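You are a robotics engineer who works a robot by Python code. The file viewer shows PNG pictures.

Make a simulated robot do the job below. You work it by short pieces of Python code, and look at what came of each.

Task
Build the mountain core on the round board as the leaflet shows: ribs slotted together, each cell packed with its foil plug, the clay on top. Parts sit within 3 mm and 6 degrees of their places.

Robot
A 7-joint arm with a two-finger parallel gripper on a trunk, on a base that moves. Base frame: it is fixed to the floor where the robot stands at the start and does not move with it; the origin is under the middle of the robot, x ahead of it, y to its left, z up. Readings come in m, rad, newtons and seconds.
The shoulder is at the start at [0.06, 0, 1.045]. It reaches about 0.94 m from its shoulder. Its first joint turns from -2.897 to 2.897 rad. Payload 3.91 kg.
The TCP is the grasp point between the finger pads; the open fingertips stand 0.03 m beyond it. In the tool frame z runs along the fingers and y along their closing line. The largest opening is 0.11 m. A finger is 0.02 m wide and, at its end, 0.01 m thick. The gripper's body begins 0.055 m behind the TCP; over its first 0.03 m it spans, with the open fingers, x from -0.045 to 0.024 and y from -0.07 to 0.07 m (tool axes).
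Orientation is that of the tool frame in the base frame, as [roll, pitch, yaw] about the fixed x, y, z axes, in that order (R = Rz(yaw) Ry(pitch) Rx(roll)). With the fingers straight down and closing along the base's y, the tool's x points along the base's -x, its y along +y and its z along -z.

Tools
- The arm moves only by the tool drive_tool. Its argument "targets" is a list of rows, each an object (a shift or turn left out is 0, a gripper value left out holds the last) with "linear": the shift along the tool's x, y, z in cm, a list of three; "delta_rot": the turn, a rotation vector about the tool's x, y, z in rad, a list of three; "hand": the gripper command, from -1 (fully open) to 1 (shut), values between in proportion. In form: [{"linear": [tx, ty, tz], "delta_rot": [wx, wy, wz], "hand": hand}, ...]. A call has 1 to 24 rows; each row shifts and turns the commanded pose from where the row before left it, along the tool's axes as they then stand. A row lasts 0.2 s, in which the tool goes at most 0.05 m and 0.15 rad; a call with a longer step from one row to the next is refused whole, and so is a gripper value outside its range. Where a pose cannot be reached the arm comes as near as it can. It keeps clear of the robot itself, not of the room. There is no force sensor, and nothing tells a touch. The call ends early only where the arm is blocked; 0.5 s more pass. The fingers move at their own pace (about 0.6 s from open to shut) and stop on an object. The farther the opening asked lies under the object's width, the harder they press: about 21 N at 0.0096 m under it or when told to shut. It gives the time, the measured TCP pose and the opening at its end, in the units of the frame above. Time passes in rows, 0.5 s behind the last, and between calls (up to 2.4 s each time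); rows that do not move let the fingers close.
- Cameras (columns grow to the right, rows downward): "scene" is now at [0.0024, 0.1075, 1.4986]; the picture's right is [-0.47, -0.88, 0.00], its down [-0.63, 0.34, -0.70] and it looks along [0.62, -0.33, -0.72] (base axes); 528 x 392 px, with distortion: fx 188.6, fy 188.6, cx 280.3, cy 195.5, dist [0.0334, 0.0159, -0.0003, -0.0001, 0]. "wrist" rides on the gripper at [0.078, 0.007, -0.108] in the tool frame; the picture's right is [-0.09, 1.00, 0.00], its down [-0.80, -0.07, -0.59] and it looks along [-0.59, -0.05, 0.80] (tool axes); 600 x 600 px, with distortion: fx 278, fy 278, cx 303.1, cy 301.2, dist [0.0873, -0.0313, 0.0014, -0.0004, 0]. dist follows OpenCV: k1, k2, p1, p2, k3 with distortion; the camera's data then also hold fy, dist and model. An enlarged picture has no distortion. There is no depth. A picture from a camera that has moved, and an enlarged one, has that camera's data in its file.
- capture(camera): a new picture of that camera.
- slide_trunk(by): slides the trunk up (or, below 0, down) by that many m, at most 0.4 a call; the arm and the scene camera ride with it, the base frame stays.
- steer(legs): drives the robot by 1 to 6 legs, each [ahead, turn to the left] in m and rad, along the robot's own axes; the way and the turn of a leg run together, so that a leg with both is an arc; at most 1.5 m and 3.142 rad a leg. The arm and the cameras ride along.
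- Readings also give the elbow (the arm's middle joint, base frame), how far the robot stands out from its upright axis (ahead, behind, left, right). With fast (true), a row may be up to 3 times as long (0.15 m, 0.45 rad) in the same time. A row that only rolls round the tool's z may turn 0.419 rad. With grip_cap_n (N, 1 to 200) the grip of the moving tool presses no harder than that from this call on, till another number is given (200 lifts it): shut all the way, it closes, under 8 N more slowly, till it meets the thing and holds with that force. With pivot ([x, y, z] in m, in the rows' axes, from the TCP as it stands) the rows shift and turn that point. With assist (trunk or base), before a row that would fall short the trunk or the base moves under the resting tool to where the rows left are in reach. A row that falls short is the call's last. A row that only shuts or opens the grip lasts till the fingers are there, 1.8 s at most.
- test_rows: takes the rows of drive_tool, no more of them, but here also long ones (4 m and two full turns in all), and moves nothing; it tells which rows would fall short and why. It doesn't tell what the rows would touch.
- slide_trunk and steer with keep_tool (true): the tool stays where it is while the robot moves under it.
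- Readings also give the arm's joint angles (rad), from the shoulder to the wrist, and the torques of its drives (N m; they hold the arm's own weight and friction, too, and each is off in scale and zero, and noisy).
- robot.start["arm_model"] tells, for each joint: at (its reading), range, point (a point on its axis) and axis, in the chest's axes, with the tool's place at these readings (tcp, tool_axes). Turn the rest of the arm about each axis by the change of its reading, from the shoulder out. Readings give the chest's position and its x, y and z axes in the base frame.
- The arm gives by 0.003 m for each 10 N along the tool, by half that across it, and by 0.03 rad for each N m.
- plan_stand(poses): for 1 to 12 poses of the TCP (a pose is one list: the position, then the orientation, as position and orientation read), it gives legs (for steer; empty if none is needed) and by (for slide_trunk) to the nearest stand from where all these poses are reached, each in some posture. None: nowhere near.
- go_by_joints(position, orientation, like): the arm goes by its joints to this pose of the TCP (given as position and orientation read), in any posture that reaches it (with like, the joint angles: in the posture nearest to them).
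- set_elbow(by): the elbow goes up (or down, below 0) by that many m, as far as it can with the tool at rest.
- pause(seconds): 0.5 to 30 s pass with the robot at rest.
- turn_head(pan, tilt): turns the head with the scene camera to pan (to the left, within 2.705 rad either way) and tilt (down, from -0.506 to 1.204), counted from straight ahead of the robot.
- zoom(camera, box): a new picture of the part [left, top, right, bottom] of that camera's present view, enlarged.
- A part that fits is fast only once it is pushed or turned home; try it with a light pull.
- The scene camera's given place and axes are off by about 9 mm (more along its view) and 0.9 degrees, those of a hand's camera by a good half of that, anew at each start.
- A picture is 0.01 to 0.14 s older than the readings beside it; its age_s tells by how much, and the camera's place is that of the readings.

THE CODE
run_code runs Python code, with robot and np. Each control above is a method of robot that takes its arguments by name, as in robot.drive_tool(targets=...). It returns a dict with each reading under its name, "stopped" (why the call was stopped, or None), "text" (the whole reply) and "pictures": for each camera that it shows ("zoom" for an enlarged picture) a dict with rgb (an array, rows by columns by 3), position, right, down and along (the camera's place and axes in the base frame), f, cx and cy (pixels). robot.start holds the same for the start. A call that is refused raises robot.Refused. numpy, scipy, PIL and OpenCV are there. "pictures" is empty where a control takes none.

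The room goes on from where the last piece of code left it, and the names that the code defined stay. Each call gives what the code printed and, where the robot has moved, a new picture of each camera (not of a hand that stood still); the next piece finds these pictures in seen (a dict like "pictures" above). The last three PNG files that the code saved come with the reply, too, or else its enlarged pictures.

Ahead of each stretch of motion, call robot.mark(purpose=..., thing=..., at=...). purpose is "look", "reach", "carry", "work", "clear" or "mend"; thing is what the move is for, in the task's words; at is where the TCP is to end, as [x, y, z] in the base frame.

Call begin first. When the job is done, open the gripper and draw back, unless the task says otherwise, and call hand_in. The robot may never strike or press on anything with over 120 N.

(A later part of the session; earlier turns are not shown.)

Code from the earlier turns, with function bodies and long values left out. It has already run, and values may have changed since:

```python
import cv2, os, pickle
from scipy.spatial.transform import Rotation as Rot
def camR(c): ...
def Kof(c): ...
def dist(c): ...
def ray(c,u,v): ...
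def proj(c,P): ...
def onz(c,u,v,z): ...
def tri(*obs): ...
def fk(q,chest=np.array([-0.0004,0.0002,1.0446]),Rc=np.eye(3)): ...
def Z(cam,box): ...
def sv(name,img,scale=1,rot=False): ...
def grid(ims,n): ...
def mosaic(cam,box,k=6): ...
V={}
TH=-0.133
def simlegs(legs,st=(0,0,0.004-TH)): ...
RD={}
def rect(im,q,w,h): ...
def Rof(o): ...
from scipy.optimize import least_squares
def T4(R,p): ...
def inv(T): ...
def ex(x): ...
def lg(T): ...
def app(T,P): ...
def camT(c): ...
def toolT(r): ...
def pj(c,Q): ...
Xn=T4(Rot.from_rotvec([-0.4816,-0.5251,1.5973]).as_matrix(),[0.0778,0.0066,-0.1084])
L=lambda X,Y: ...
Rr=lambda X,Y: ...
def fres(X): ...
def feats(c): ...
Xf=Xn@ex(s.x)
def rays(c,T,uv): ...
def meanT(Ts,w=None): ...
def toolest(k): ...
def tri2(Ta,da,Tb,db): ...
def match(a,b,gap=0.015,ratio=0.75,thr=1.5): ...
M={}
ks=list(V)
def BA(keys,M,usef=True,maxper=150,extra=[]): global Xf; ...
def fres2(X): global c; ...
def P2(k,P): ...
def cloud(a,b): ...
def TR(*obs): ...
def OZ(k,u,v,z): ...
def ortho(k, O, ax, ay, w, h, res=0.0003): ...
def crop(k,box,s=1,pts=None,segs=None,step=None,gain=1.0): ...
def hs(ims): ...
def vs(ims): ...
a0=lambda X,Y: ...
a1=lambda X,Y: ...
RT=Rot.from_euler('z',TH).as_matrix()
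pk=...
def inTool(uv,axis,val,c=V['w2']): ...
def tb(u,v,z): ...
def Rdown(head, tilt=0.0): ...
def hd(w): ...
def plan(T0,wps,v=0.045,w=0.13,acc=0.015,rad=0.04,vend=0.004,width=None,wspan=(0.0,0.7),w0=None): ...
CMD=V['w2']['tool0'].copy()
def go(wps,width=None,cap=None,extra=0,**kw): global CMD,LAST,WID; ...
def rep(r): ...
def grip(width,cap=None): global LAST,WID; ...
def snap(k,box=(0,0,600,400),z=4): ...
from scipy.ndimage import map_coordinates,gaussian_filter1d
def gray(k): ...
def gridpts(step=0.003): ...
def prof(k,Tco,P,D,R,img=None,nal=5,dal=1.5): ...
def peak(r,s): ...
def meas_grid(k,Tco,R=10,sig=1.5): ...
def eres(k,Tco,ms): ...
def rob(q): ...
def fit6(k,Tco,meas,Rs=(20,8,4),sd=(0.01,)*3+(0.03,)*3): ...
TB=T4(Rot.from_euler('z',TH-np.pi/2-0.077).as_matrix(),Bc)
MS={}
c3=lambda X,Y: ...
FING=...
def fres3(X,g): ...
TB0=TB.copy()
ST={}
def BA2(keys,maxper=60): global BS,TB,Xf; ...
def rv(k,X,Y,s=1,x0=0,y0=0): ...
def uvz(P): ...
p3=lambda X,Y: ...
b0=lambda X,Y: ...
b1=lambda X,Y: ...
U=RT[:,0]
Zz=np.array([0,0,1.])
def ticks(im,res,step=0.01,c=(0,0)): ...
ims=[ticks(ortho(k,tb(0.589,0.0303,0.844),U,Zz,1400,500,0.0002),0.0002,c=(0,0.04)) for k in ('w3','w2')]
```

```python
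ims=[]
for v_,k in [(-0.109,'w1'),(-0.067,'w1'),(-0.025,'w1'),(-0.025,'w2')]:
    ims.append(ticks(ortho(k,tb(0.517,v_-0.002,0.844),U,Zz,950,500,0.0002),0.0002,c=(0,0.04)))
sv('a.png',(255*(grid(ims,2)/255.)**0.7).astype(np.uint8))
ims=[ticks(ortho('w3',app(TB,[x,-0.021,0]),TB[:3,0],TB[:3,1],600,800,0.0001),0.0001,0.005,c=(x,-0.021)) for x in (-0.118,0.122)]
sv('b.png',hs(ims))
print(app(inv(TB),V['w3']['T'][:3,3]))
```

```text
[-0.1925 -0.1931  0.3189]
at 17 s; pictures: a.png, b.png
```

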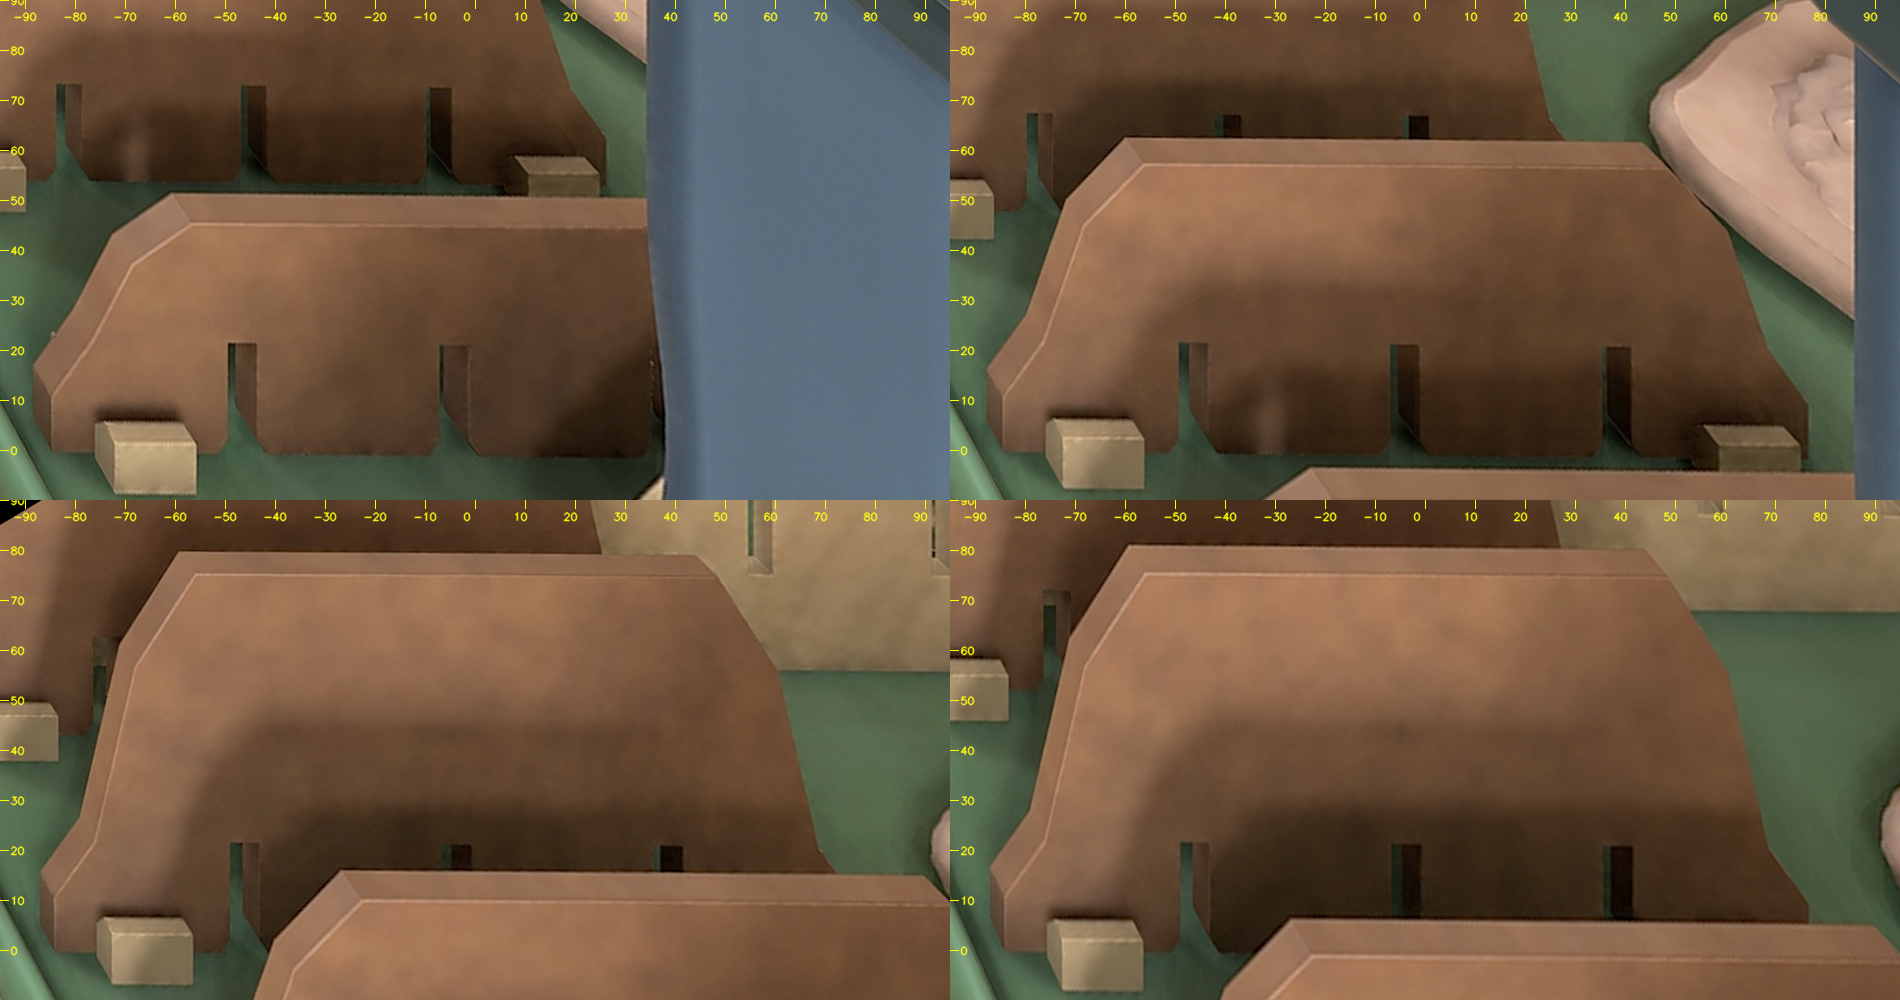

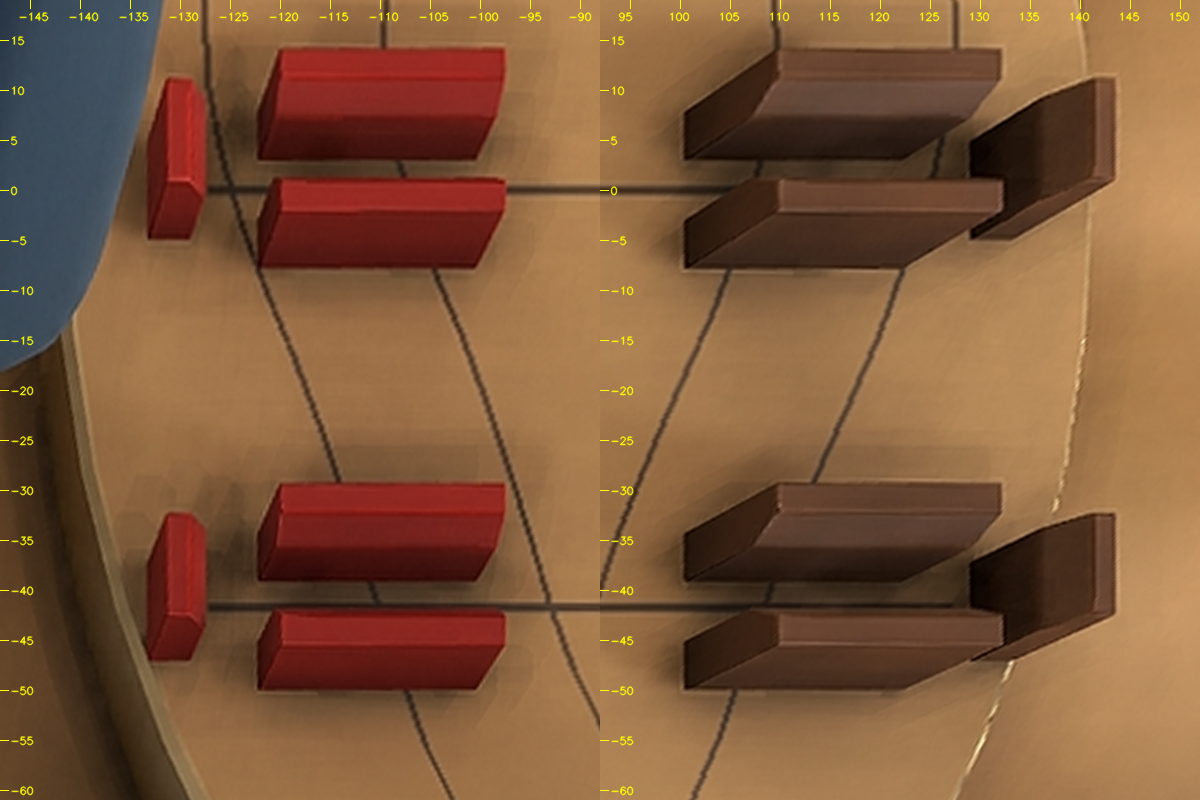

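```python
TK=0.0048
def light_outline():
    s=2.9;ch=2;cv=3
    H=[46,46,76,76,58,58]  # from the red end (-x) to the other
    o=[(-128,0),(128,0),(128,10.5),(114.5,35),(94,58)]
    for i in (2,1,0,-1,-2):
        x=42*i;hr=H[i+3];hl=H[i+2]
        o+=[(x+s+ch,hr),(x+s,hr-cv),(x+s,22),(x-s,22),(x-s,hl-cv),(x-s-ch,hl)]
    o+=[(-94,46),(-114.5,28),(-128,10.5)]
    return np.array(o)/1000
def dark_outline(h):
    s=2.9;o=[(-80.5,0)]
    for i in (-1,0,1):
        x=42*i;o+=[(x-s-2,0),(x-s,3),(x-s,22),(x+s,22),(x+s,3),(x+s+2,0)]
    m={46:38,58:46,76:57.5}[h]
    o+=[(80.5,0),(80.5,10),(72,22),(64,m),(52,h),(-52,h),(-64,m),(-72,22),(-80.5,10)]
    return np.array(o)/1000
class Prism:
    # outline in (x,z), counter-clockwise, thickness along y
    def __init__(s,o,t):
        s.o=np.array(o,float);s.t=t;n=len(o);s.E=[]
        v=lambda i,sy:np.array([s.o[i%n,0],sy*t/2,s.o[i%n,1]])
        nr=[]
        for i in range(n):
            d=s.o[(i+1)%n]-s.o[i];d/=np.linalg.norm(d);nr.append(np.array([d[1],0,-d[0]]))
        for i in range(n):
            for sy in (-1,1): s.E.append((v(i,sy),v(i+1,sy),nr[i],np.array([0,sy,0.])))
            s.E.append((v(i,-1),v(i,1),nr[i-1],nr[i]))
        s.lo=s.o.min(0);s.res=0.0002;sz=((s.o.max(0)-s.lo)/s.res).astype(int)+2
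        s.mask=np.zeros((sz[1],sz[0]),np.uint8);cv2.fillPoly(s.mask,[np.round((s.o-s.lo)/s.res*16).astype(np.int32)],1,8,4)
        s.blo=np.array([s.lo[0],-t/2,s.lo[1]]);s.bhi=np.array([s.o[:,0].max(),t/2,s.o[:,1].max()])
    def blocks(s,P,C,eps=0.0008):
        d=C-P;Ln=np.linalg.norm(d,axis=1);d=d/Ln[:,None];dd=np.where(abs(d)<1e-9,1e-9,d)
        a=(s.blo+1e-4-P)/dd;b=(s.bhi-1e-4-P)/dd;t0=np.maximum(np.minimum(a,b).max(1),eps);t1=np.minimum(np.maximum(a,b).min(1),Ln)
        out=np.zeros(len(P),bool);i=np.where(t1>t0)[0]
        if len(i):
            tt=t0[i,None]+(t1-t0)[i,None]*np.linspace(0,1,60)[None];Q=P[i,None]+d[i,None]*tt[...,None]
            ix=np.clip(np.round((Q[...,0]-s.lo[0])/s.res).astype(int),0,s.mask.shape[1]-1);iz=np.clip(np.round((Q[...,2]-s.lo[1])/s.res).astype(int),0,s.mask.shape[0]-1)
            if not hasattr(s,'me'): s.me=cv2.erode(s.mask,np.ones((3,3),np.uint8))
            out[i]=s.me[iz,ix].any(1)
        return out
    def samples(s,C,step=0.002):
        P=[];D=[]
        for a,b,n1,n2 in s.E:
            w=C-(a+b)/2;w/=np.linalg.norm(w);f1,f2=n1@w,n2@w
            if max(f1,f2)<=0.02 or (min(f1,f2)>0 and n1@n2>0.9): continue
            Ln=np.linalg.norm(b-a);m=max(1,int((Ln-0.001)/step))
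            for t in (np.arange(m)+0.5)/m: P.append(a+(b-a)*(0.0008/Ln+t*(1-0.0016/Ln)));D.append((b-a)/Ln)
        return np.array(P),np.array(D)
def box(x0,x1,z0,z1,t): return Prism([(x0,z0),(x1,z0),(x1,z1),(x0,z1)],t)
LR=Prism(light_outline(),TK);DR={h:Prism(dark_outline(h),TK) for h in (46,58,76)}
def Tz(p,yaw): return T4(Rot.from_euler('z',yaw).as_matrix(),p)
ZT=0.8035
OBJ={'A':[LR,Tz(tb(0.658,-0.1622,ZT),TH+np.pi)],'B':[LR,Tz(tb(0.6315,-0.138,ZT),TH)],'C':[LR,Tz(tb(0.5897,0.0327,ZT),TH+np.pi)]}
for n,v_,h in [('D1',0.0595,76),('D2',0.0175,76),('D3',-0.0245,76),('D4',-0.0665,58),('D5',-0.1085,46)]: OBJ[n]=[DR[h],Tz(tb(0.513,v_,ZT),TH)]
FG1=box(-0.0108,0.0108,-0.06,0.031,0.0115);FG2=box(-0.0108,0.0108,-0.06,0.003,0.017);BODY=box(-0.05,0.029,-0.12,-0.046,0.16)
def gripper(k):
    if k[0]!='w': return []
    Tt=V[k]['T']@inv(Xf);w=RD[k]['width']/2
    return [(BODY,Tt)]+[(m,Tt@ex(np.array([0,s*(w+m.t/2-0.0007),0,0,0,0]))) for m in (FG1,FG2) for s in (-1,1)]
def visible(k,Pw,objs,Cw=None):
    Cw=V[k]['T'][:3,3] if Cw is None else Cw;ok=np.ones(len(Pw),bool)
    for m,T in objs:
        Ti=inv(T);ok&=~m.blocks(app(Ti,Pw),app(Ti,Cw))
    return ok
def vis_samples(k,name,Tco,step=0.002):
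    m=OBJ[name][0];C=inv(Tco)[:3,3];P,D=m.samples(C,step);Tw=V[k]['T']@Tco
    ok=visible(k,app(Tw,P),[(m,Tw)]+[o for n,o in OBJ.items() if n!=name]+gripper(k))
    return P[ok],D[ok]
def meas_obj(name,thr=2.0):
    def f(k,Tco,R):
        P,D=vis_samples(k,name,Tco);uv,n,s,I,ok=prof(k,Tco,P,D,R+4,V[k]['rgb'],nal=3)
        g=np.linalg.norm(gaussian_filter1d(np.sqrt(I+4)*16,2,1,order=1),axis=2)*2
        off,st,j=peak(np.where(abs(s)[None]<=R,g*(1-0.5*(s/R)**2)[None],0),s)
        ok&=(st>thr)&(abs(off)<R-0.6)
        return P[ok],(uv+n*off[:,None])[ok],n[ok]
    return f
MO={}
def fit_tray(name,keys,Rs=(12,6,3),quiet=False):
    T0=OBJ[name][1];x=np.zeros(4);Tf=lambda x:T0@ex(np.r_[x[:3],0,0,x[3]])
    for R in Rs:
        ms={k:meas_obj(name)(k,inv(V[k]['T'])@Tf(x),R if k[0]=='w' else max(2.5,R/3)) for k in keys}
        x=least_squares(lambda x:np.r_[np.concatenate([rob(eres(k,inv(V[k]['T'])@Tf(x),ms[k])/max(1,R/4)) for k in keys if len(ms[k][0])]),x/[0.005,0.005,0.002,0.02]],x,x_scale=0.001).x
    OBJ[name][1]=Tf(x);T=Tf(x)
    for k in keys: MO[k,name]=ms[k]
    print(name,uvz(T[:3,3]),'yaw',round(np.arctan2(T[1,0],T[0,0])-TH,4),[(k,len(ms[k][0]),round(float(np.median(abs(eres(k,inv(V[k]['T'])@T,ms[k])))),1)) for k in keys if len(ms[k][0])])
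def allpts(k,names,step=0.001): return np.vstack([app(OBJ[n][1],vis_samples(k,n,inv(V[k]['T'])@OBJ[n][1],step)[0]) for n in names])
for n in OBJ: fit_tray(n,['s0','s1','w1','w2','w3'])
H,W=V['w3']['rgb'].shape[:2]
sv('a.png',crop('w3',[1300,0,2890,1450],1,pts=allpts('w3',list(OBJ),0.002)),rot=True)
```

```text
Traceback (most recent call last):
  File "code27", line 88, in <module>
    for n in OBJ: fit_tray(n,['s0','s1','w1','w2','w3'])
                  ~~~~~~~~^^^^^^^^^^^^^^^^^^^^^^^^^^^^^^
  File "code27", line 82, in fit_tray
    ms={k:meas_obj(name)(k,inv(V[k]['T'])@Tf(x),R if k[0]=='w' else max(2.5,R/3)) for k in keys}
          ~~~~~~~~~~~~~~^^^^^^^^^^^^^^^^^^^^^^^^^^^^^^^^^^^^^^^^^^^^^^^^^^^^^^^^^
  File "code27", line 72, in f
    P,D=vis_samples(k,name,Tco);uv,n,s,I,ok=prof(k,Tco,P,D,R+4,V[k]['rgb'],nal=3)
                                            ~~~~^^^^^^^^^^^^^^^^^^^^^^^^^^^^^^^^^
  File "code22", line 21, in prof
    m=pts.reshape(len(P),-1,2).astype(np.float32)
      ~~~~~~~~~~~^^^^^^^^^^^^^
ValueError: cannot reshape array of size 0 into shape (0,newaxis,2)
at 17 s; pictures: none, as the robot has not moved
```

```python
def meas_obj(name,thr=2.0):
    def f(k,Tco,R):
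        P,D=vis_samples(k,name,Tco)
        if len(P)<2: return np.zeros((0,3)),np.zeros((0,2)),np.zeros((0,2))
        uv,n,s,I,ok=prof(k,Tco,P,D,R+4,V[k]['rgb'],nal=3)
        g=np.linalg.norm(gaussian_filter1d(np.sqrt(I+4)*16,2,1,order=1),axis=2)*2
        off,st,j=peak(np.where(abs(s)[None]<=R,g*(1-0.5*(s/R)**2)[None],0),s)
        ok&=(st>thr)&(abs(off)<R-0.6)
        return P[ok],(uv+n*off[:,None])[ok],n[ok]
    return f
for n in OBJ: fit_tray(n,['s0','s1','w1','w2','w3'])
sv('a.png',crop('w3',[1300,0,2890,1450],1,pts=allpts('w3',list(OBJ),0.002)),rot=True)
```

```text
A [ 0.6583 -0.162   0.8038] yaw 3.1374 [('s0', 447, 0.3), ('s1', 520, 0.3), ('w3', 599, 0.4)]
B [ 0.6319 -0.1373  0.8037] yaw 0.006 [('s0', 555, 0.2), ('s1', 522, 0.3), ('w1', 10, 1.3), ('w2', 44, 1.8), ('w3', 509, 0.4)]
C [0.5897 0.0332 0.8038] yaw 3.136 [('s0', 538, 0.4), ('s1', 545, 0.4), ('w2', 148, 1.3), ('w3', 388, 0.4)]
D1 [0.5138 0.0599 0.8028] yaw -0.0044 [('s0', 337, 0.3), ('s1', 340, 0.4), ('w2', 214, 0.4), ('w3', 29, 1.2)]
D2 [0.5135 0.0178 0.8028] yaw -0.0043 [('s0', 323, 0.3), ('s1', 343, 0.3), ('w1', 79, 0.4), ('w2', 235, 0.4), ('w3', 106, 1.2)]
D3 [ 0.5133 -0.0243  0.8029] yaw -0.005 [('s0', 338, 0.3), ('s1', 341, 0.4), ('w1', 196, 0.4), ('w2', 300, 0.3), ('w3', 115, 1.5)]
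D4 [ 0.5132 -0.0663  0.8027] yaw -0.0042 [('s0', 325, 0.3), ('s1', 306, 0.3), ('w1', 279, 0.4), ('w2', 337, 0.5), ('w3', 126, 1.2)]
D5 [ 0.5128 -0.1083  0.8026] yaw -0.0032 [('s0', 306, 0.2), ('s1', 301, 0.4), ('w1', 222, 0.6), ('w2', 225, 0.5), ('w3', 126, 0.6)]
at 17 s; pictures: a.png
```

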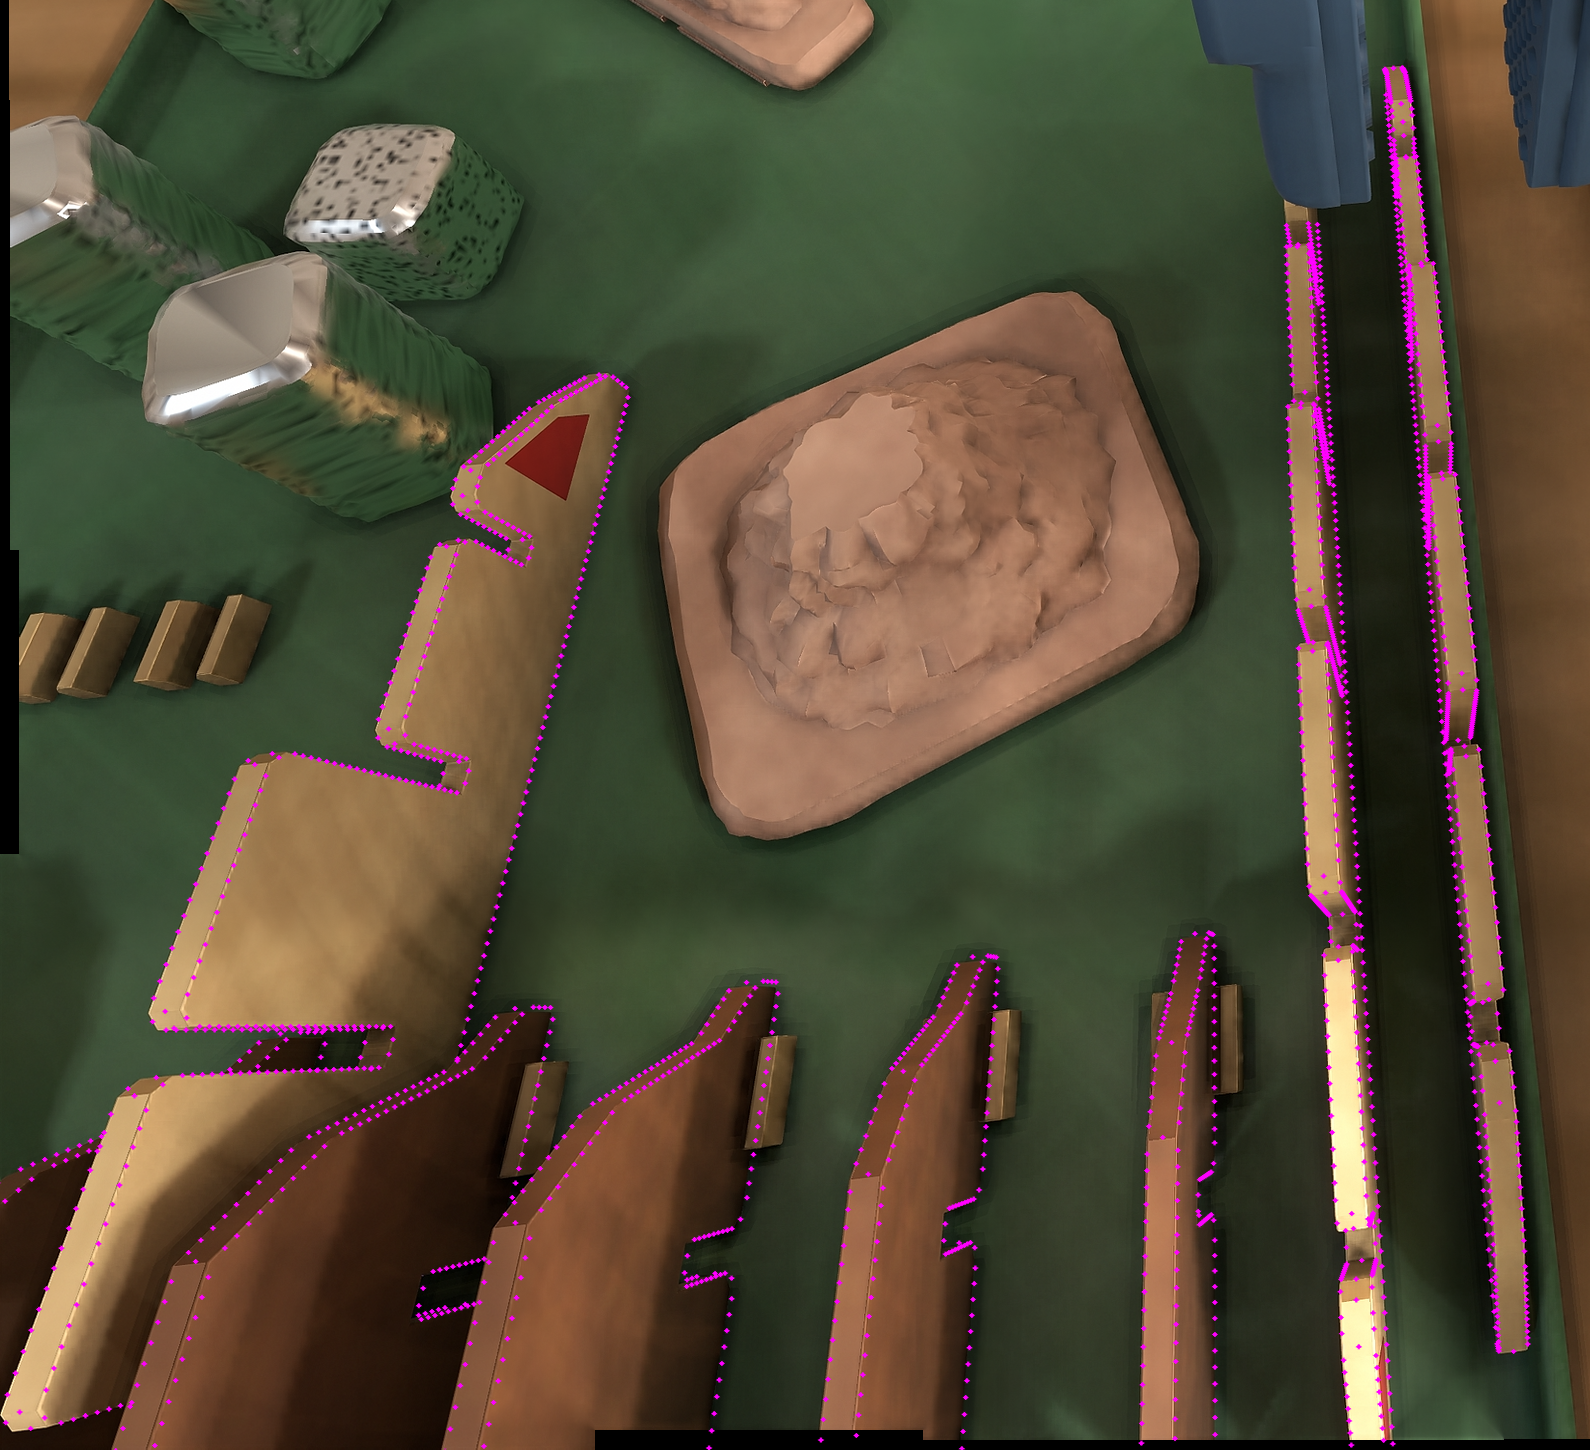

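```python
def toolv(k): return V[k]['T']@inv(Xf)
def pe(d): return 'mm %s mrad %s'%(np.round(d[:3]*1000,2),np.round(d[3:]*1000,1))
ERR=inv(CMD)@toolv('w3');print(pe(lg(ERR)))
def yawof(T): return np.arctan2(T[1,0],T[0,0])
GD=0.022
TA=OBJ['A'][1]
gA=T4(Rdown(yawof(TA)+np.pi),app(TA,[0,0,0.076-GD+0.030]))
def up(T,h): T=T.copy();T[2,3]+=h;return T
r=go([up(gA,0.05)@inv(ERR),gA@inv(ERR)],v=0.03,acc=0.01)
snap('w4',z=5)
sv('a.png',V['w4']['rgb'],0.5,rot=True)
```

```text
mm [-0.51  0.61  1.54] mrad [3.5 0.6 3.3]
t 19.4 uvz [ 0.6576 -0.1629  0.8892] err(tool) mm [ 0.2 -0.3  0.1] mrad [-3.1  1.6  2.7] w 0.0159 elbow [ 0.442 -0.131  1.371] chest z 1.1347
  q [-0.037, 0.801, -0.106, 1.789, 0.152, 0.56, -0.182] tq [-0.18, -20.31, -0.41, -3.53, 0.08, -0.05, -0.07]
w4 (1942, 2890, 3)
at 19 s; pictures: scene, wrist, a.png
```

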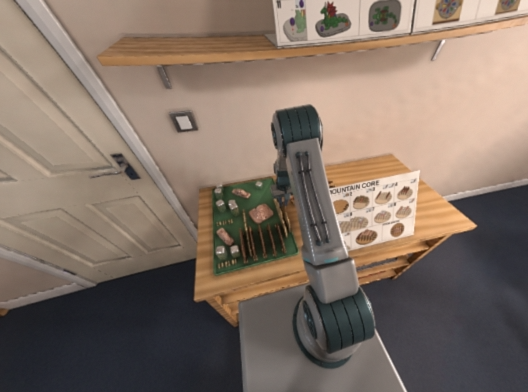

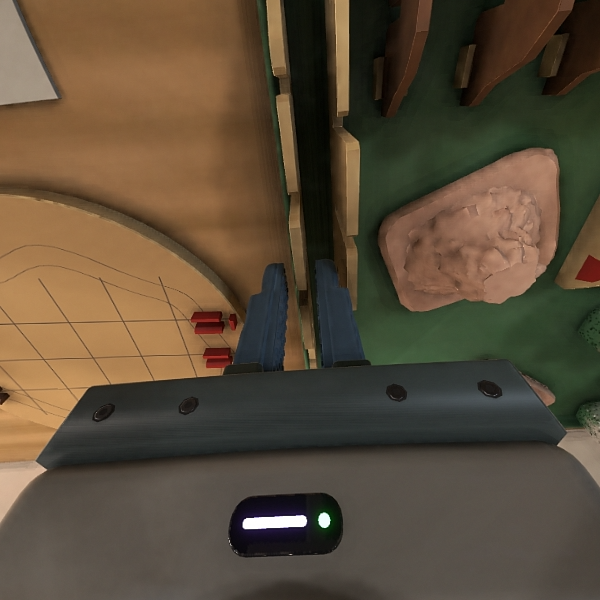

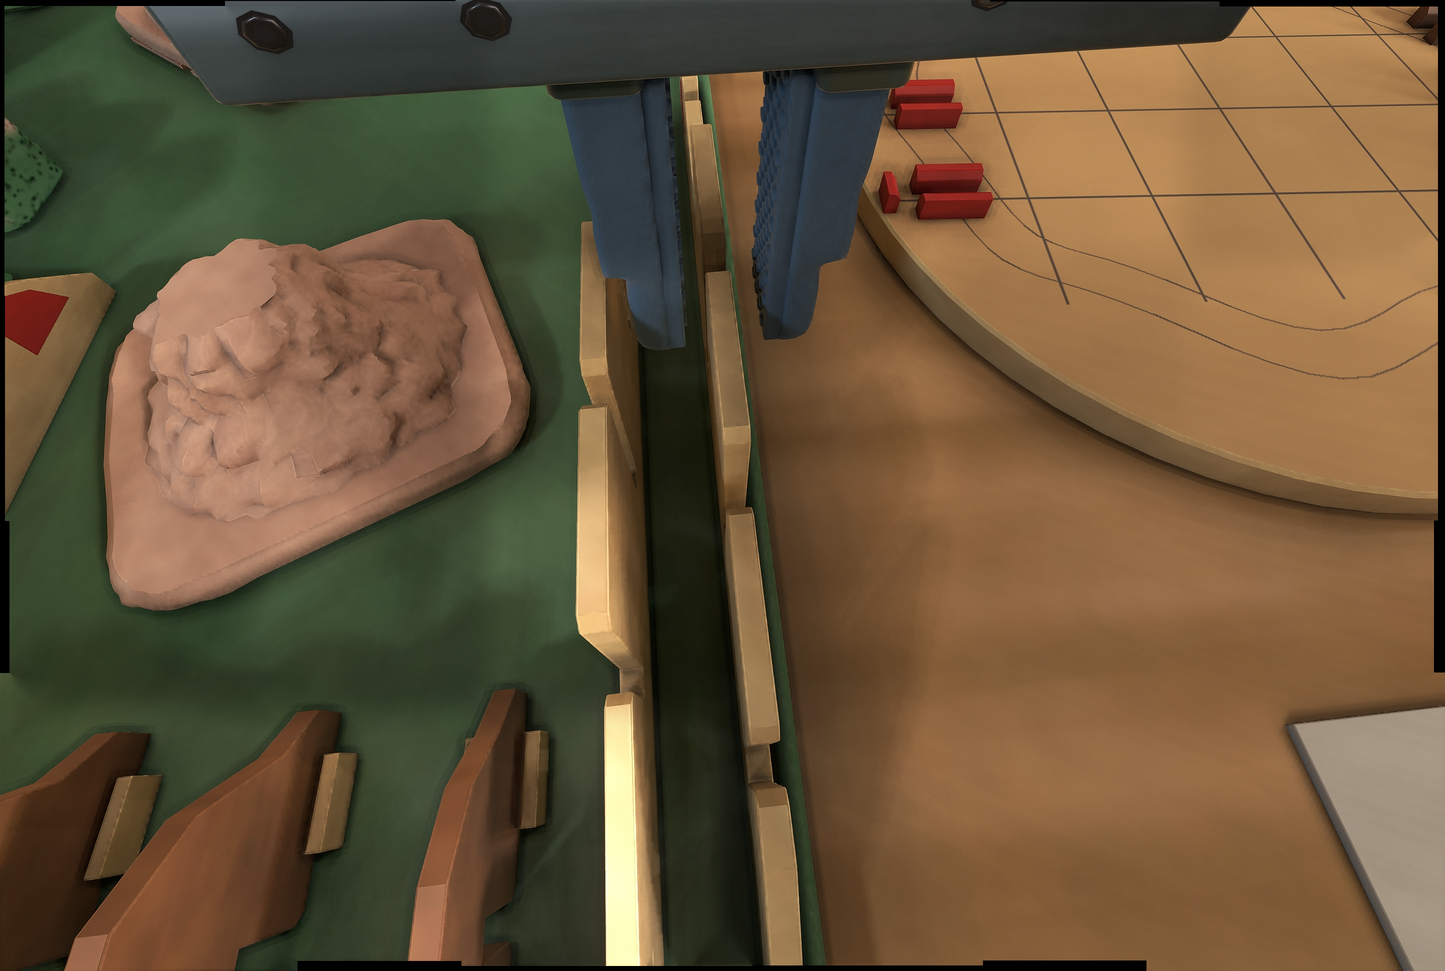

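```python
def meas_grid(k,Tco,R=10,sig=None):
    P,D=gridpts();ok=visible(k,app(V[k]['T']@Tco,P),list(OBJ.values())+gripper(k));P=P[ok];D=D[ok]
    if len(P)<5: return np.zeros((0,3)),np.zeros((0,2)),np.zeros((0,2))
    sig=max(1.2,0.0003*V[k]['f']/np.linalg.norm(Tco[:3,3]));b=int(8*sig)
    uv,n,s,I,ok=prof(k,Tco,P,D,R+b,V[k]['rgb'])
    G=I.mean(2);rr=gaussian_filter1d(np.log(G+10),sig*2,1,order=2)*(sig*2)**2
    off,st,j=peak(np.where(abs(s)[None]<=R,rr,-1),s);i=np.arange(len(P))
    Lc=I[i,np.clip(j-b,0,len(s)-1)];Rc=I[i,np.clip(j+b,0,len(s)-1)]
    good=lambda C:(C[:,0]>1.1*C[:,1])&(C[:,1]>1.15*C[:,2])&(C[:,0]<1.7*C[:,1])&(C[:,0]>45)
    ok&=(st>0.015)&good(Lc)&good(Rc)&(abs(Lc.mean(1)/Rc.mean(1).clip(1)-1)<0.12)
    return P[ok],(uv+n*off[:,None])[ok],n[ok]
Tco,MS['w4'],q=fit6('w4',inv(V['w4']['T'])@TB,meas_grid);print(q,lg(inv(TB)@V['w4']['T']@Tco))
BA2(ks+['w3','w4'])
for n in OBJ: fit_tray(n,['s0','s1','w1','w2','w3','w4'],Rs=(12,6,3))
Tco,ms,q=fit6('w4',inv(V['w4']['T'])@OBJ['A'][1],meas_obj('A'),Rs=(8,4));print(q,pe(lg(inv(OBJ['A'][1])@V['w4']['T']@Tco)))
print('tool err vs grasp',pe(lg(inv(T4(Rdown(yawof(OBJ['A'][1])+np.pi),app(OBJ['A'][1],[0,0,0.076-GD+0.030])))@toolv('w4'))))
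r=grip(0.0)
snap('w5',z=5)
```

```text
(102, 0.02) [ 0.0011  0.0008 -0.0016 -0.0004  0.0015  0.0001]
cost 164.3959400811735 X [ 0.082   0.0085 -0.1046 -0.4856 -0.5268  1.6037] sd [0.0002 0.0003 0.0006 0.0007 0.0009 0.001 ]
board [ 0.6972 -0.456   0.8142 -0.     -0.     -1.7839] sd [0.0004 0.0006 0.0008 0.0012 0.001 ] scale -0.006948748444873267 fing [0.0006 0.0096 0.03  ] [ 1.   0.  -1.2 -0.7 -1.3 -0.8 -0.4  2.7 -0.5 -2.9 -0.1 -1.3  2.2 -0.5 -1.7 -0.   2.4  4.6]
s0 [-0.2  0.3 -0.   0.3 -0.1  0.1] 0.02
w0 [-0.2 -0.3  0.1 -0.1 -0.2 -0.9] 
s1 [ 0.2  0.  -0.1  0.1 -0.3 -0. ] 0.02
w1 [ 0.5  0.   0.1 -0.2  0.6  0.1] 
s2 [ 0.1 -0.2  0.   0.1  0.  -0. ] 0.02
w2 [ 0.2  0.1 -0.3  0.2  0.9  0.2] 
w3 [-0.2  0.1  0.3 -0.7 -0.9  0.2] 0.02
w4 [-0.2 -0.1 -0.1  0.9 -0.4 -0.2] 0.03
A [ 0.6581 -0.1619  0.8039] yaw 3.1378 [('s0', 450, 0.3), ('s1', 519, 0.3), ('w3', 604, 0.4), ('w4', 404, 0.7)]
B [ 0.6317 -0.1372  0.8038] yaw 0.0061 [('s0', 555, 0.2), ('s1', 523, 0.3), ('w1', 10, 1.7), ('w2', 41, 1.9), ('w3', 511, 0.4), ('w4', 305, 0.3)]
C [0.5895 0.0332 0.8038] yaw 3.1362 [('s0', 536, 0.4), ('s1', 548, 0.4), ('w2', 146, 1.5), ('w3', 388, 0.5), ('w4', 51, 0.2)]
D1 [0.5137 0.0599 0.8027] yaw -0.0041 [('s0', 336, 0.3), ('s1', 340, 0.4), ('w2', 215, 0.4), ('w3', 29, 1.2)]
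D2 [0.5133 0.0178 0.8028] yaw -0.0039 [('s0', 323, 0.3), ('s1', 343, 0.3), ('w1', 80, 0.5), ('w2', 236, 0.5), ('w3', 107, 1.2)]
D3 [ 0.5132 -0.0244  0.8029] yaw -0.0038 [('s0', 339, 0.3), ('s1', 339, 0.4), ('w1', 196, 0.4), ('w2', 302, 0.4), ('w3', 115, 1.4), ('w4', 24, 1.4)]
D4 [ 0.5129 -0.0664  0.8028] yaw -0.0028 [('s0', 323, 0.2), ('s1', 304, 0.3), ('w1', 276, 0.5), ('w2', 338, 0.5), ('w3', 127, 1.2), ('w4', 69, 1.2)]
D5 [ 0.5125 -0.1083  0.8026] yaw -0.0017 [('s0', 305, 0.3), ('s1', 298, 0.4), ('w1', 220, 0.7), ('w2', 230, 0.6), ('w3', 126, 0.5), ('w4', 92, 0.7)]
(405, 0.44) mm [-0.06 -0.08  0.27] mrad [-1.1  1.1  0.1]
tool err vs grasp mm [ 0.51 -1.09 -1.56] mrad [-4.8  0.2 -0.5]
t 20.0 uvz [ 0.6579 -0.1628  0.8903] err(tool) mm [-0.1 -0.1 -1. ] mrad [-3.1  1.6  2.7] w 0.0043 elbow [ 0.443 -0.13   1.373] chest z 1.1347
  q [-0.038, 0.799, -0.106, 1.789, 0.152, 0.562, -0.182] tq [-0.38, -20.1, -0.42, -4.19, 0.03, 0.04, -0.05]
w5 (1942, 2890, 3)
at 20 s; pictures: scene, wrist, 183_zoom.png, 184_zoom.png, 185_zoom.png
```

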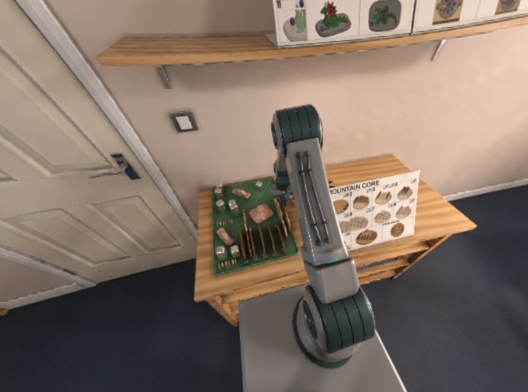

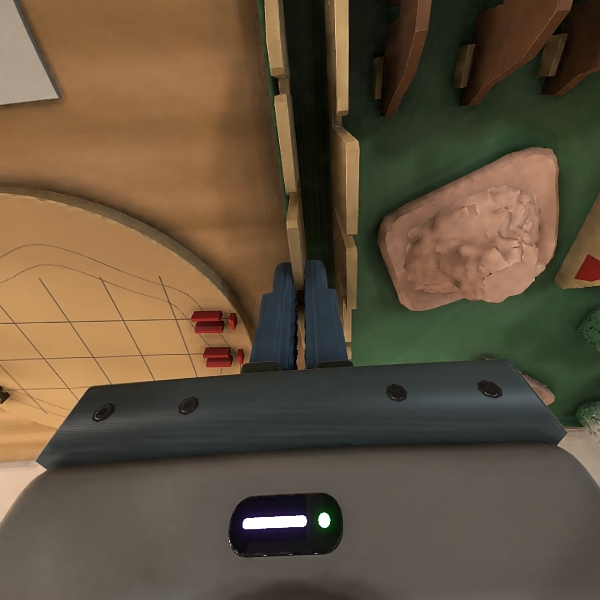

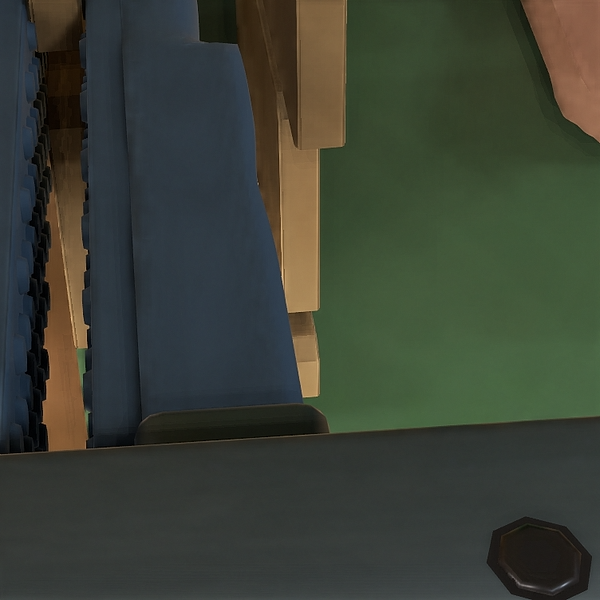

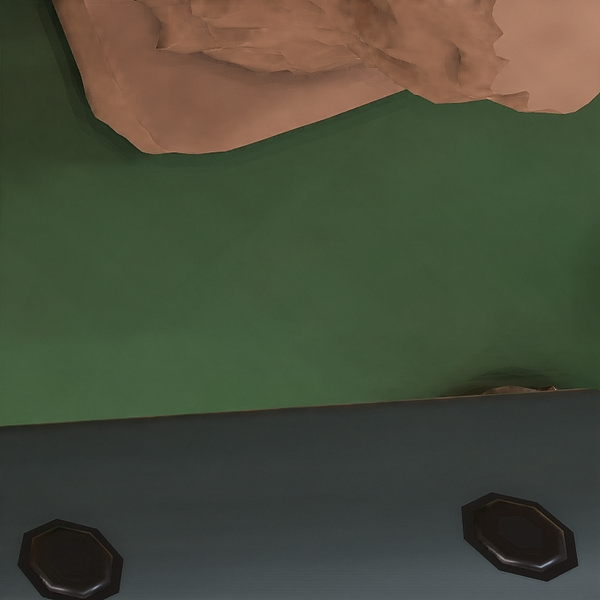

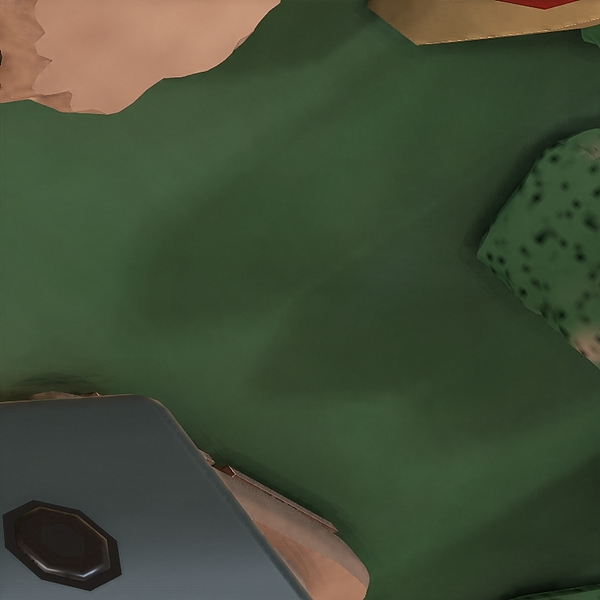

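```python
GS=0.99305
_gp=gridpts
def gridpts(step=0.003):
    P,D=_gp(step);return P*GS,D
for k in MS: MS[k]=(MS[k][0]*GS,)+MS[k][1:]
ST['g'][16]=0
def locate(k,Rs=(20,8,4)):
    Tco,MS[k],q=fit6(k,inv(V[k]['T'])@TB,meas_grid,Rs=Rs,sd=(0.002,)*3+(0.004,)*3)
    V[k]['T']=TB@inv(Tco);print(k,'grid',q,'vs reading',pe(lg(inv(V[k]['tool0'])@toolv(k))),'| vs cmd',pe(lg(inv(V[k]['cmd'])@toolv(k))))
locate('w4');locate('w5')
def inhand(k,name,G0,Rs=(16,8,4),sd=(0.002,0.001,0.002,0.01,0.02,0.01)):
    Tco,ms,q=fit6(k,inv(Xf)@G0,meas_obj(name),Rs=Rs,sd=sd)
    G=Xf@Tco;OBJ[name][1]=V[k]['T']@Tco;print(name,'in hand',q,'origin',np.round(G[:3,3]*1000,2),'change',pe(lg(inv(G0)@G)));return G
G0=T4(np.diag([1.,-1,-1]),[0,0,0.076-GD+0.030])
G=inhand('w5','A',G0)
sv('a.png',crop('w5',[1250,0,1650,1800],0.7,pts=allpts('w5',['A'],0.003)),rot=True)
def seat(j): return TB@T4(np.eye(3),[0,j*0.042,0])
tgt=seat(1)@inv(G);print(uvz(tgt[:3,3]),yawof(tgt)+np.pi-TH)
lift=up(CMD,0.105)
wps=[lift,up(tgt,0.10),up(tgt,0.018)]
rows,path=plan(CMD,wps,rad=0.025);print(len(rows),robot.test_rows(targets=rows[:24])['text'])
print(np.array([np.r_[RT.T@p[:3,3],yawof(p)] for p in path]))
```

```text
w4 grid (102, 0.02) vs reading mm [-0.3  -0.07 -0.03] mrad [ 1.2 -0.3 -0. ] | vs cmd mm [ 0.15 -0.39 -0.11] mrad [-1.   0.9  2.5]
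w5 grid (103, 0.02) vs reading mm [0.33 0.06 0.52] mrad [ 1.6 -0.4 -0.2] | vs cmd mm [ 0.02 -0.32 -0.81] mrad [-1.   0.9  2.5]
A in hand (284, 0.4) origin [-0.67  0.5  85.27] change mm [-0.67 -0.5  -1.27] mrad [-6.   4.  -0.2]
[ 0.7933 -0.3632  0.8995] 1.4908997867403395
19 every row is in reach
[[ 0.6578 -0.1626  0.9037  3.0077]
 [ 0.6578 -0.1626  0.9326  3.0077]
 [ 0.6579 -0.1628  0.9754  3.0089]
 [ 0.6643 -0.1722  0.9946  3.0791]
 [ 0.6756 -0.189   0.995  -3.0792]
 [ 0.687  -0.2058  0.9954 -2.9542]
 [ 0.6983 -0.2226  0.9959 -2.8293]
 [ 0.7097 -0.2394  0.9963 -2.7044]
 [ 0.721  -0.2562  0.9967 -2.5795]
 [ 0.7324 -0.273   0.9972 -2.4546]
 [ 0.7437 -0.2898  0.9976 -2.3296]
 [ 0.7551 -0.3066  0.998  -2.2047]
 [ 0.7664 -0.3234  0.9985 -2.0798]
 [ 0.7778 -0.3402  0.9989 -1.9549]
 [ 0.7889 -0.3567  0.9985 -1.8323]
 [ 0.7933 -0.3632  0.9722 -1.7837]
 [ 0.7933 -0.3632  0.9396 -1.7837]
 [ 0.7933 -0.3632  0.9213 -1.7837]
 [ 0.7933 -0.3632  0.9175 -1.7837]]
at 20 s; pictures: scene, wrist, a.png
```

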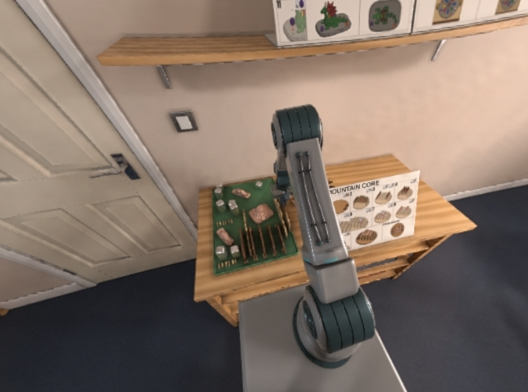

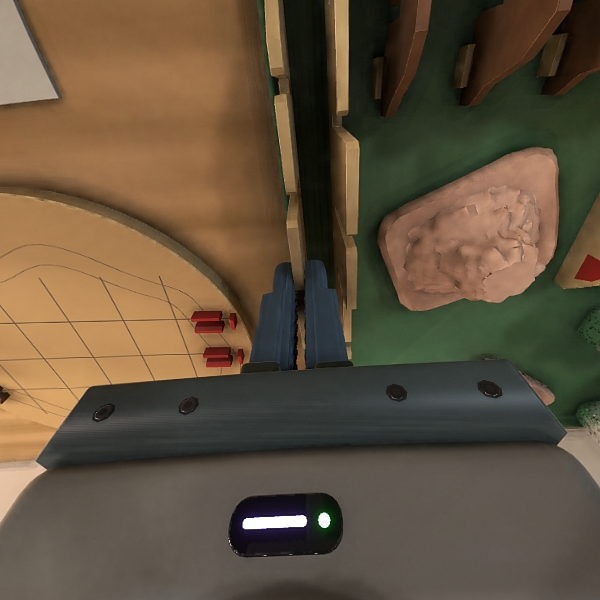

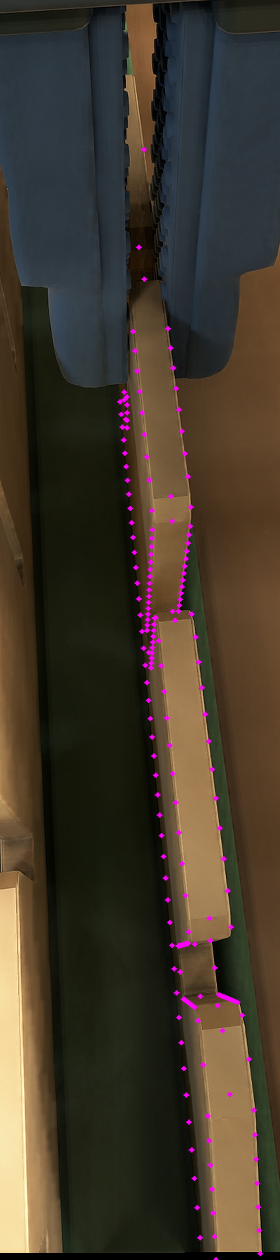

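```python
def tiny(): sv('a.png',np.zeros((8,8,3),np.uint8))
robot.mark(purpose='carry',thing='first light rib',at=list(tgt[:3,3]))
r=go(wps,rad=0.025,extra=1)
def check(k,name,Tseat,box=(0,0,600,400),z=5):
    global G
    snap(k,box,z);OBJ[name][1]=toolv(k)@G;locate(k);G=inhand(k,name,G)
    d=lg(inv(Tseat)@OBJ[name][1]);print('part vs seat',pe(d));return d
d=check('w6','A',seat(1))
sv('a.png',crop('w6',[700,0,2300,1900],0.6,pts=allpts('w6',['A'],0.004)),rot=True)
```

```text
t 24.4 uvz [ 0.7946 -0.3639  0.9151] err(tool) mm [ 0.6 -1.3  2.4] mrad [-0.4  1.   3.3] w 0.0043 elbow [ 0.48  -0.272  1.252] chest z 1.1346
  q [0.396, 1.161, 0.175, 0.908, -0.182, 1.079, -1.747] tq [-0.02, -26.63, 1.59, -6.3, 0.0, -0.05, 0.02]
w6 (1942, 2890, 3)
w6 grid (287, 0.11) vs reading mm [ 1.27 -1.39 -0.72] mrad [-0.2 -2.3 -1.1] | vs cmd mm [ 1.97 -2.53  1.77] mrad [-0.4 -2.2  2.4]
A in hand (283, 0.63) origin [-0.38  0.92 86.7 ] change mm [ 0.3  -0.41 -1.43] mrad [-4.2 -7.8  1.8]
part vs seat mm [ 2.08  2.09 14.82] mrad [-4.6 -5.6 -0.5]
at 24 s; pictures: scene, wrist, a.png
```

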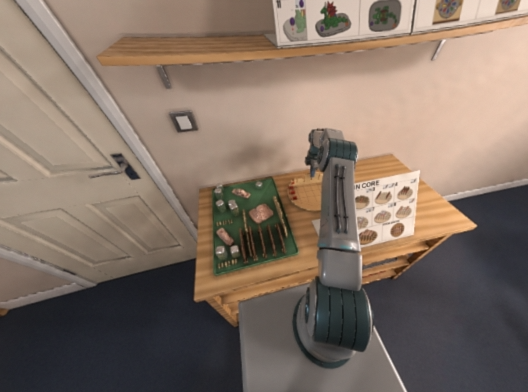

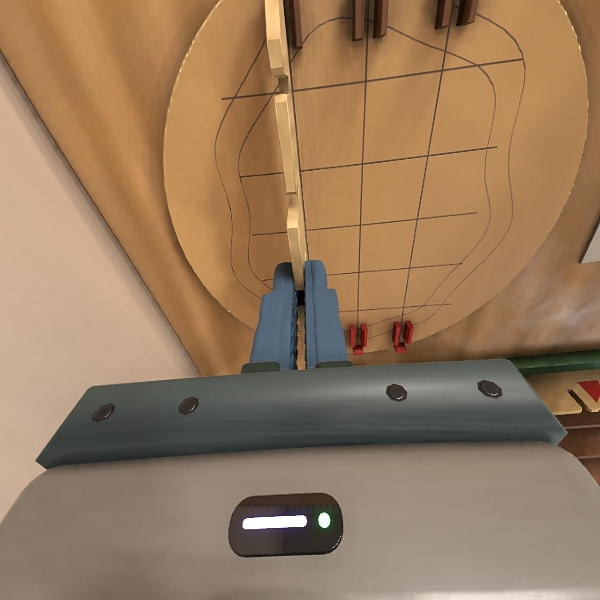

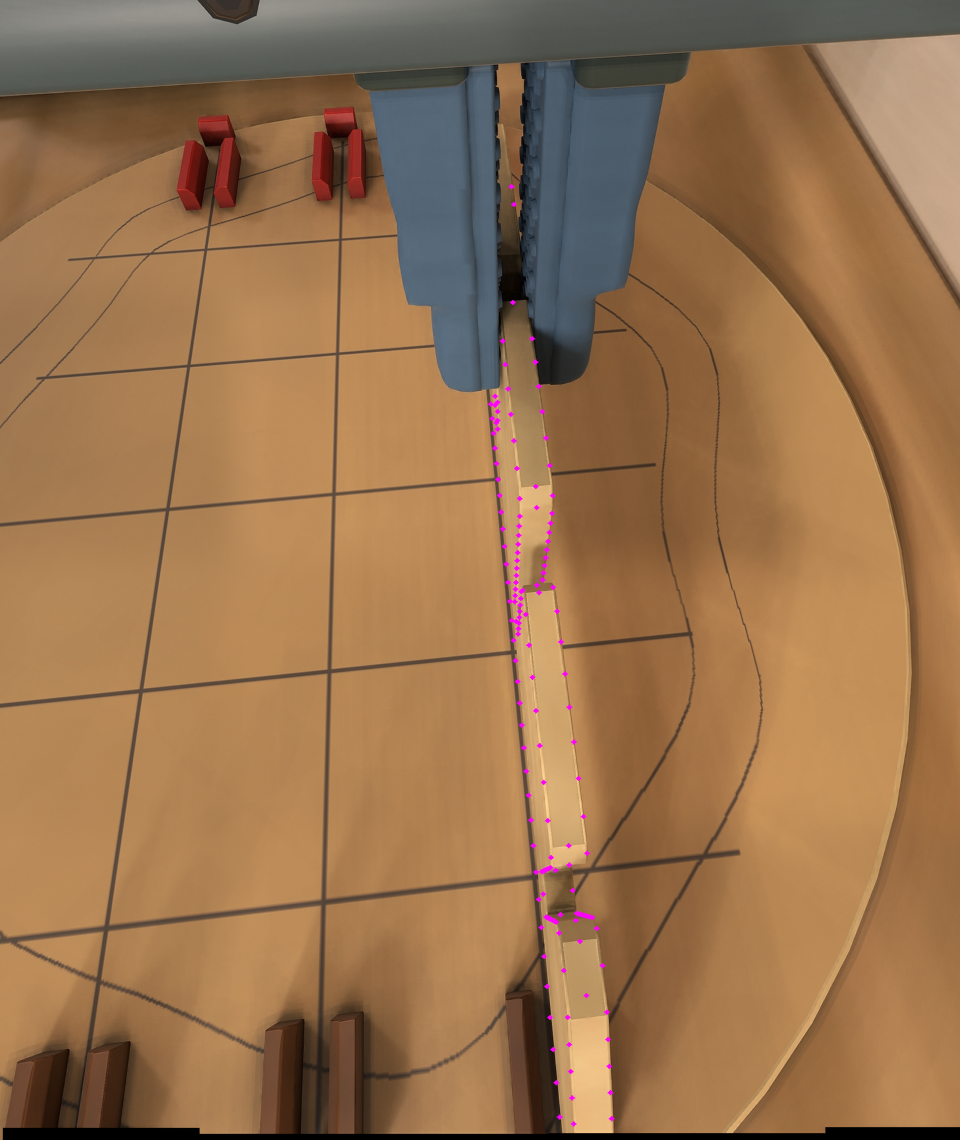

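```python
Tr=OBJ['A'][1];Tcr=inv(V['w6']['T'])@Tr
def onplane(k,uv,T,axis,val):
    To=inv(T)@V[k]['T'];d=rays(V[k],To,uv)[0];o=To[:3,3];return (o+d*(val-o[axis])/d[axis])*1000
cv_=lambda X,Y:(700+(959-X)/0.6,(1139-Y)/0.6)
print(onplane('w6',cv_(588,1017),Tr,2,0.058),onplane('w6',cv_(580,940),Tr,2,0.058),onplane('w6',cv_(568,846),Tr,2,0.058),onplane('w6',cv_(540,591),Tr,2,0.058),onplane('w6',cv_(536,486),Tr,2,0.076))
BA2(ks+['w3','w4','w6'])
sv('a.png',hs([crop('w6',[1220,0,1500,620],2,pts=allpts('w6',['A'],0.002)),crop('w6',[1280,850,1560,1470],2,pts=allpts('w6',['A'],0.002))]),rot=True)
```

```text
[95.9673 -0.0595 58.    ] [88.8156  0.067  58.    ] [79.175  -0.0544 58.    ] [46.7407  0.2357 58.    ] [37.1039  0.1019 76.    ]
cost 197.61911930634722 X [ 0.0823  0.0084 -0.1048 -0.4867 -0.5268  1.603 ] sd [0.0001 0.0003 0.0006 0.0006 0.0008 0.0009]
board [ 0.6964 -0.4554  0.815  -0.     -0.     -1.7835] sd [0.0003 0.0004 0.0006 0.001  0.0008] scale -0.0017812434841641533 fing [0.0007 0.0097 0.03  ] [ 1.2 -0.2 -1.  -0.9 -1.5 -0.4 -0.8  3.1  0.  -2.3 -0.9 -2.1  1.4 -0.4 -0.6  0.   1.7  6.1]
s0 [-0.1  0.2  0.   0.3 -0.1  0.1] 0.02
w0 [-0.3 -0.3  0.2 -0.1  0.  -0.8] 
s1 [ 0.1  0.  -0.2  0.1 -0.3 -0. ] 0.02
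w1 [ 0.4  0.2  0.2 -0.4  0.8  0. ] 
s2 [ 0.  -0.   0.1  0.1  0.  -0. ] 0.02
w2 [ 0.1  0.3 -0.   0.   1.   0.2] 
w3 [ 0.1  0.2  0.4 -0.4 -0.2  0.5] 0.02
w4 [ 0.1  0.  -0.2  1.3  0.2  0. ] 0.03
w6 [ 0.4 -0.5 -0.6 -0.2 -1.9 -0.7] 0.06
at 24 s; pictures: a.png
```

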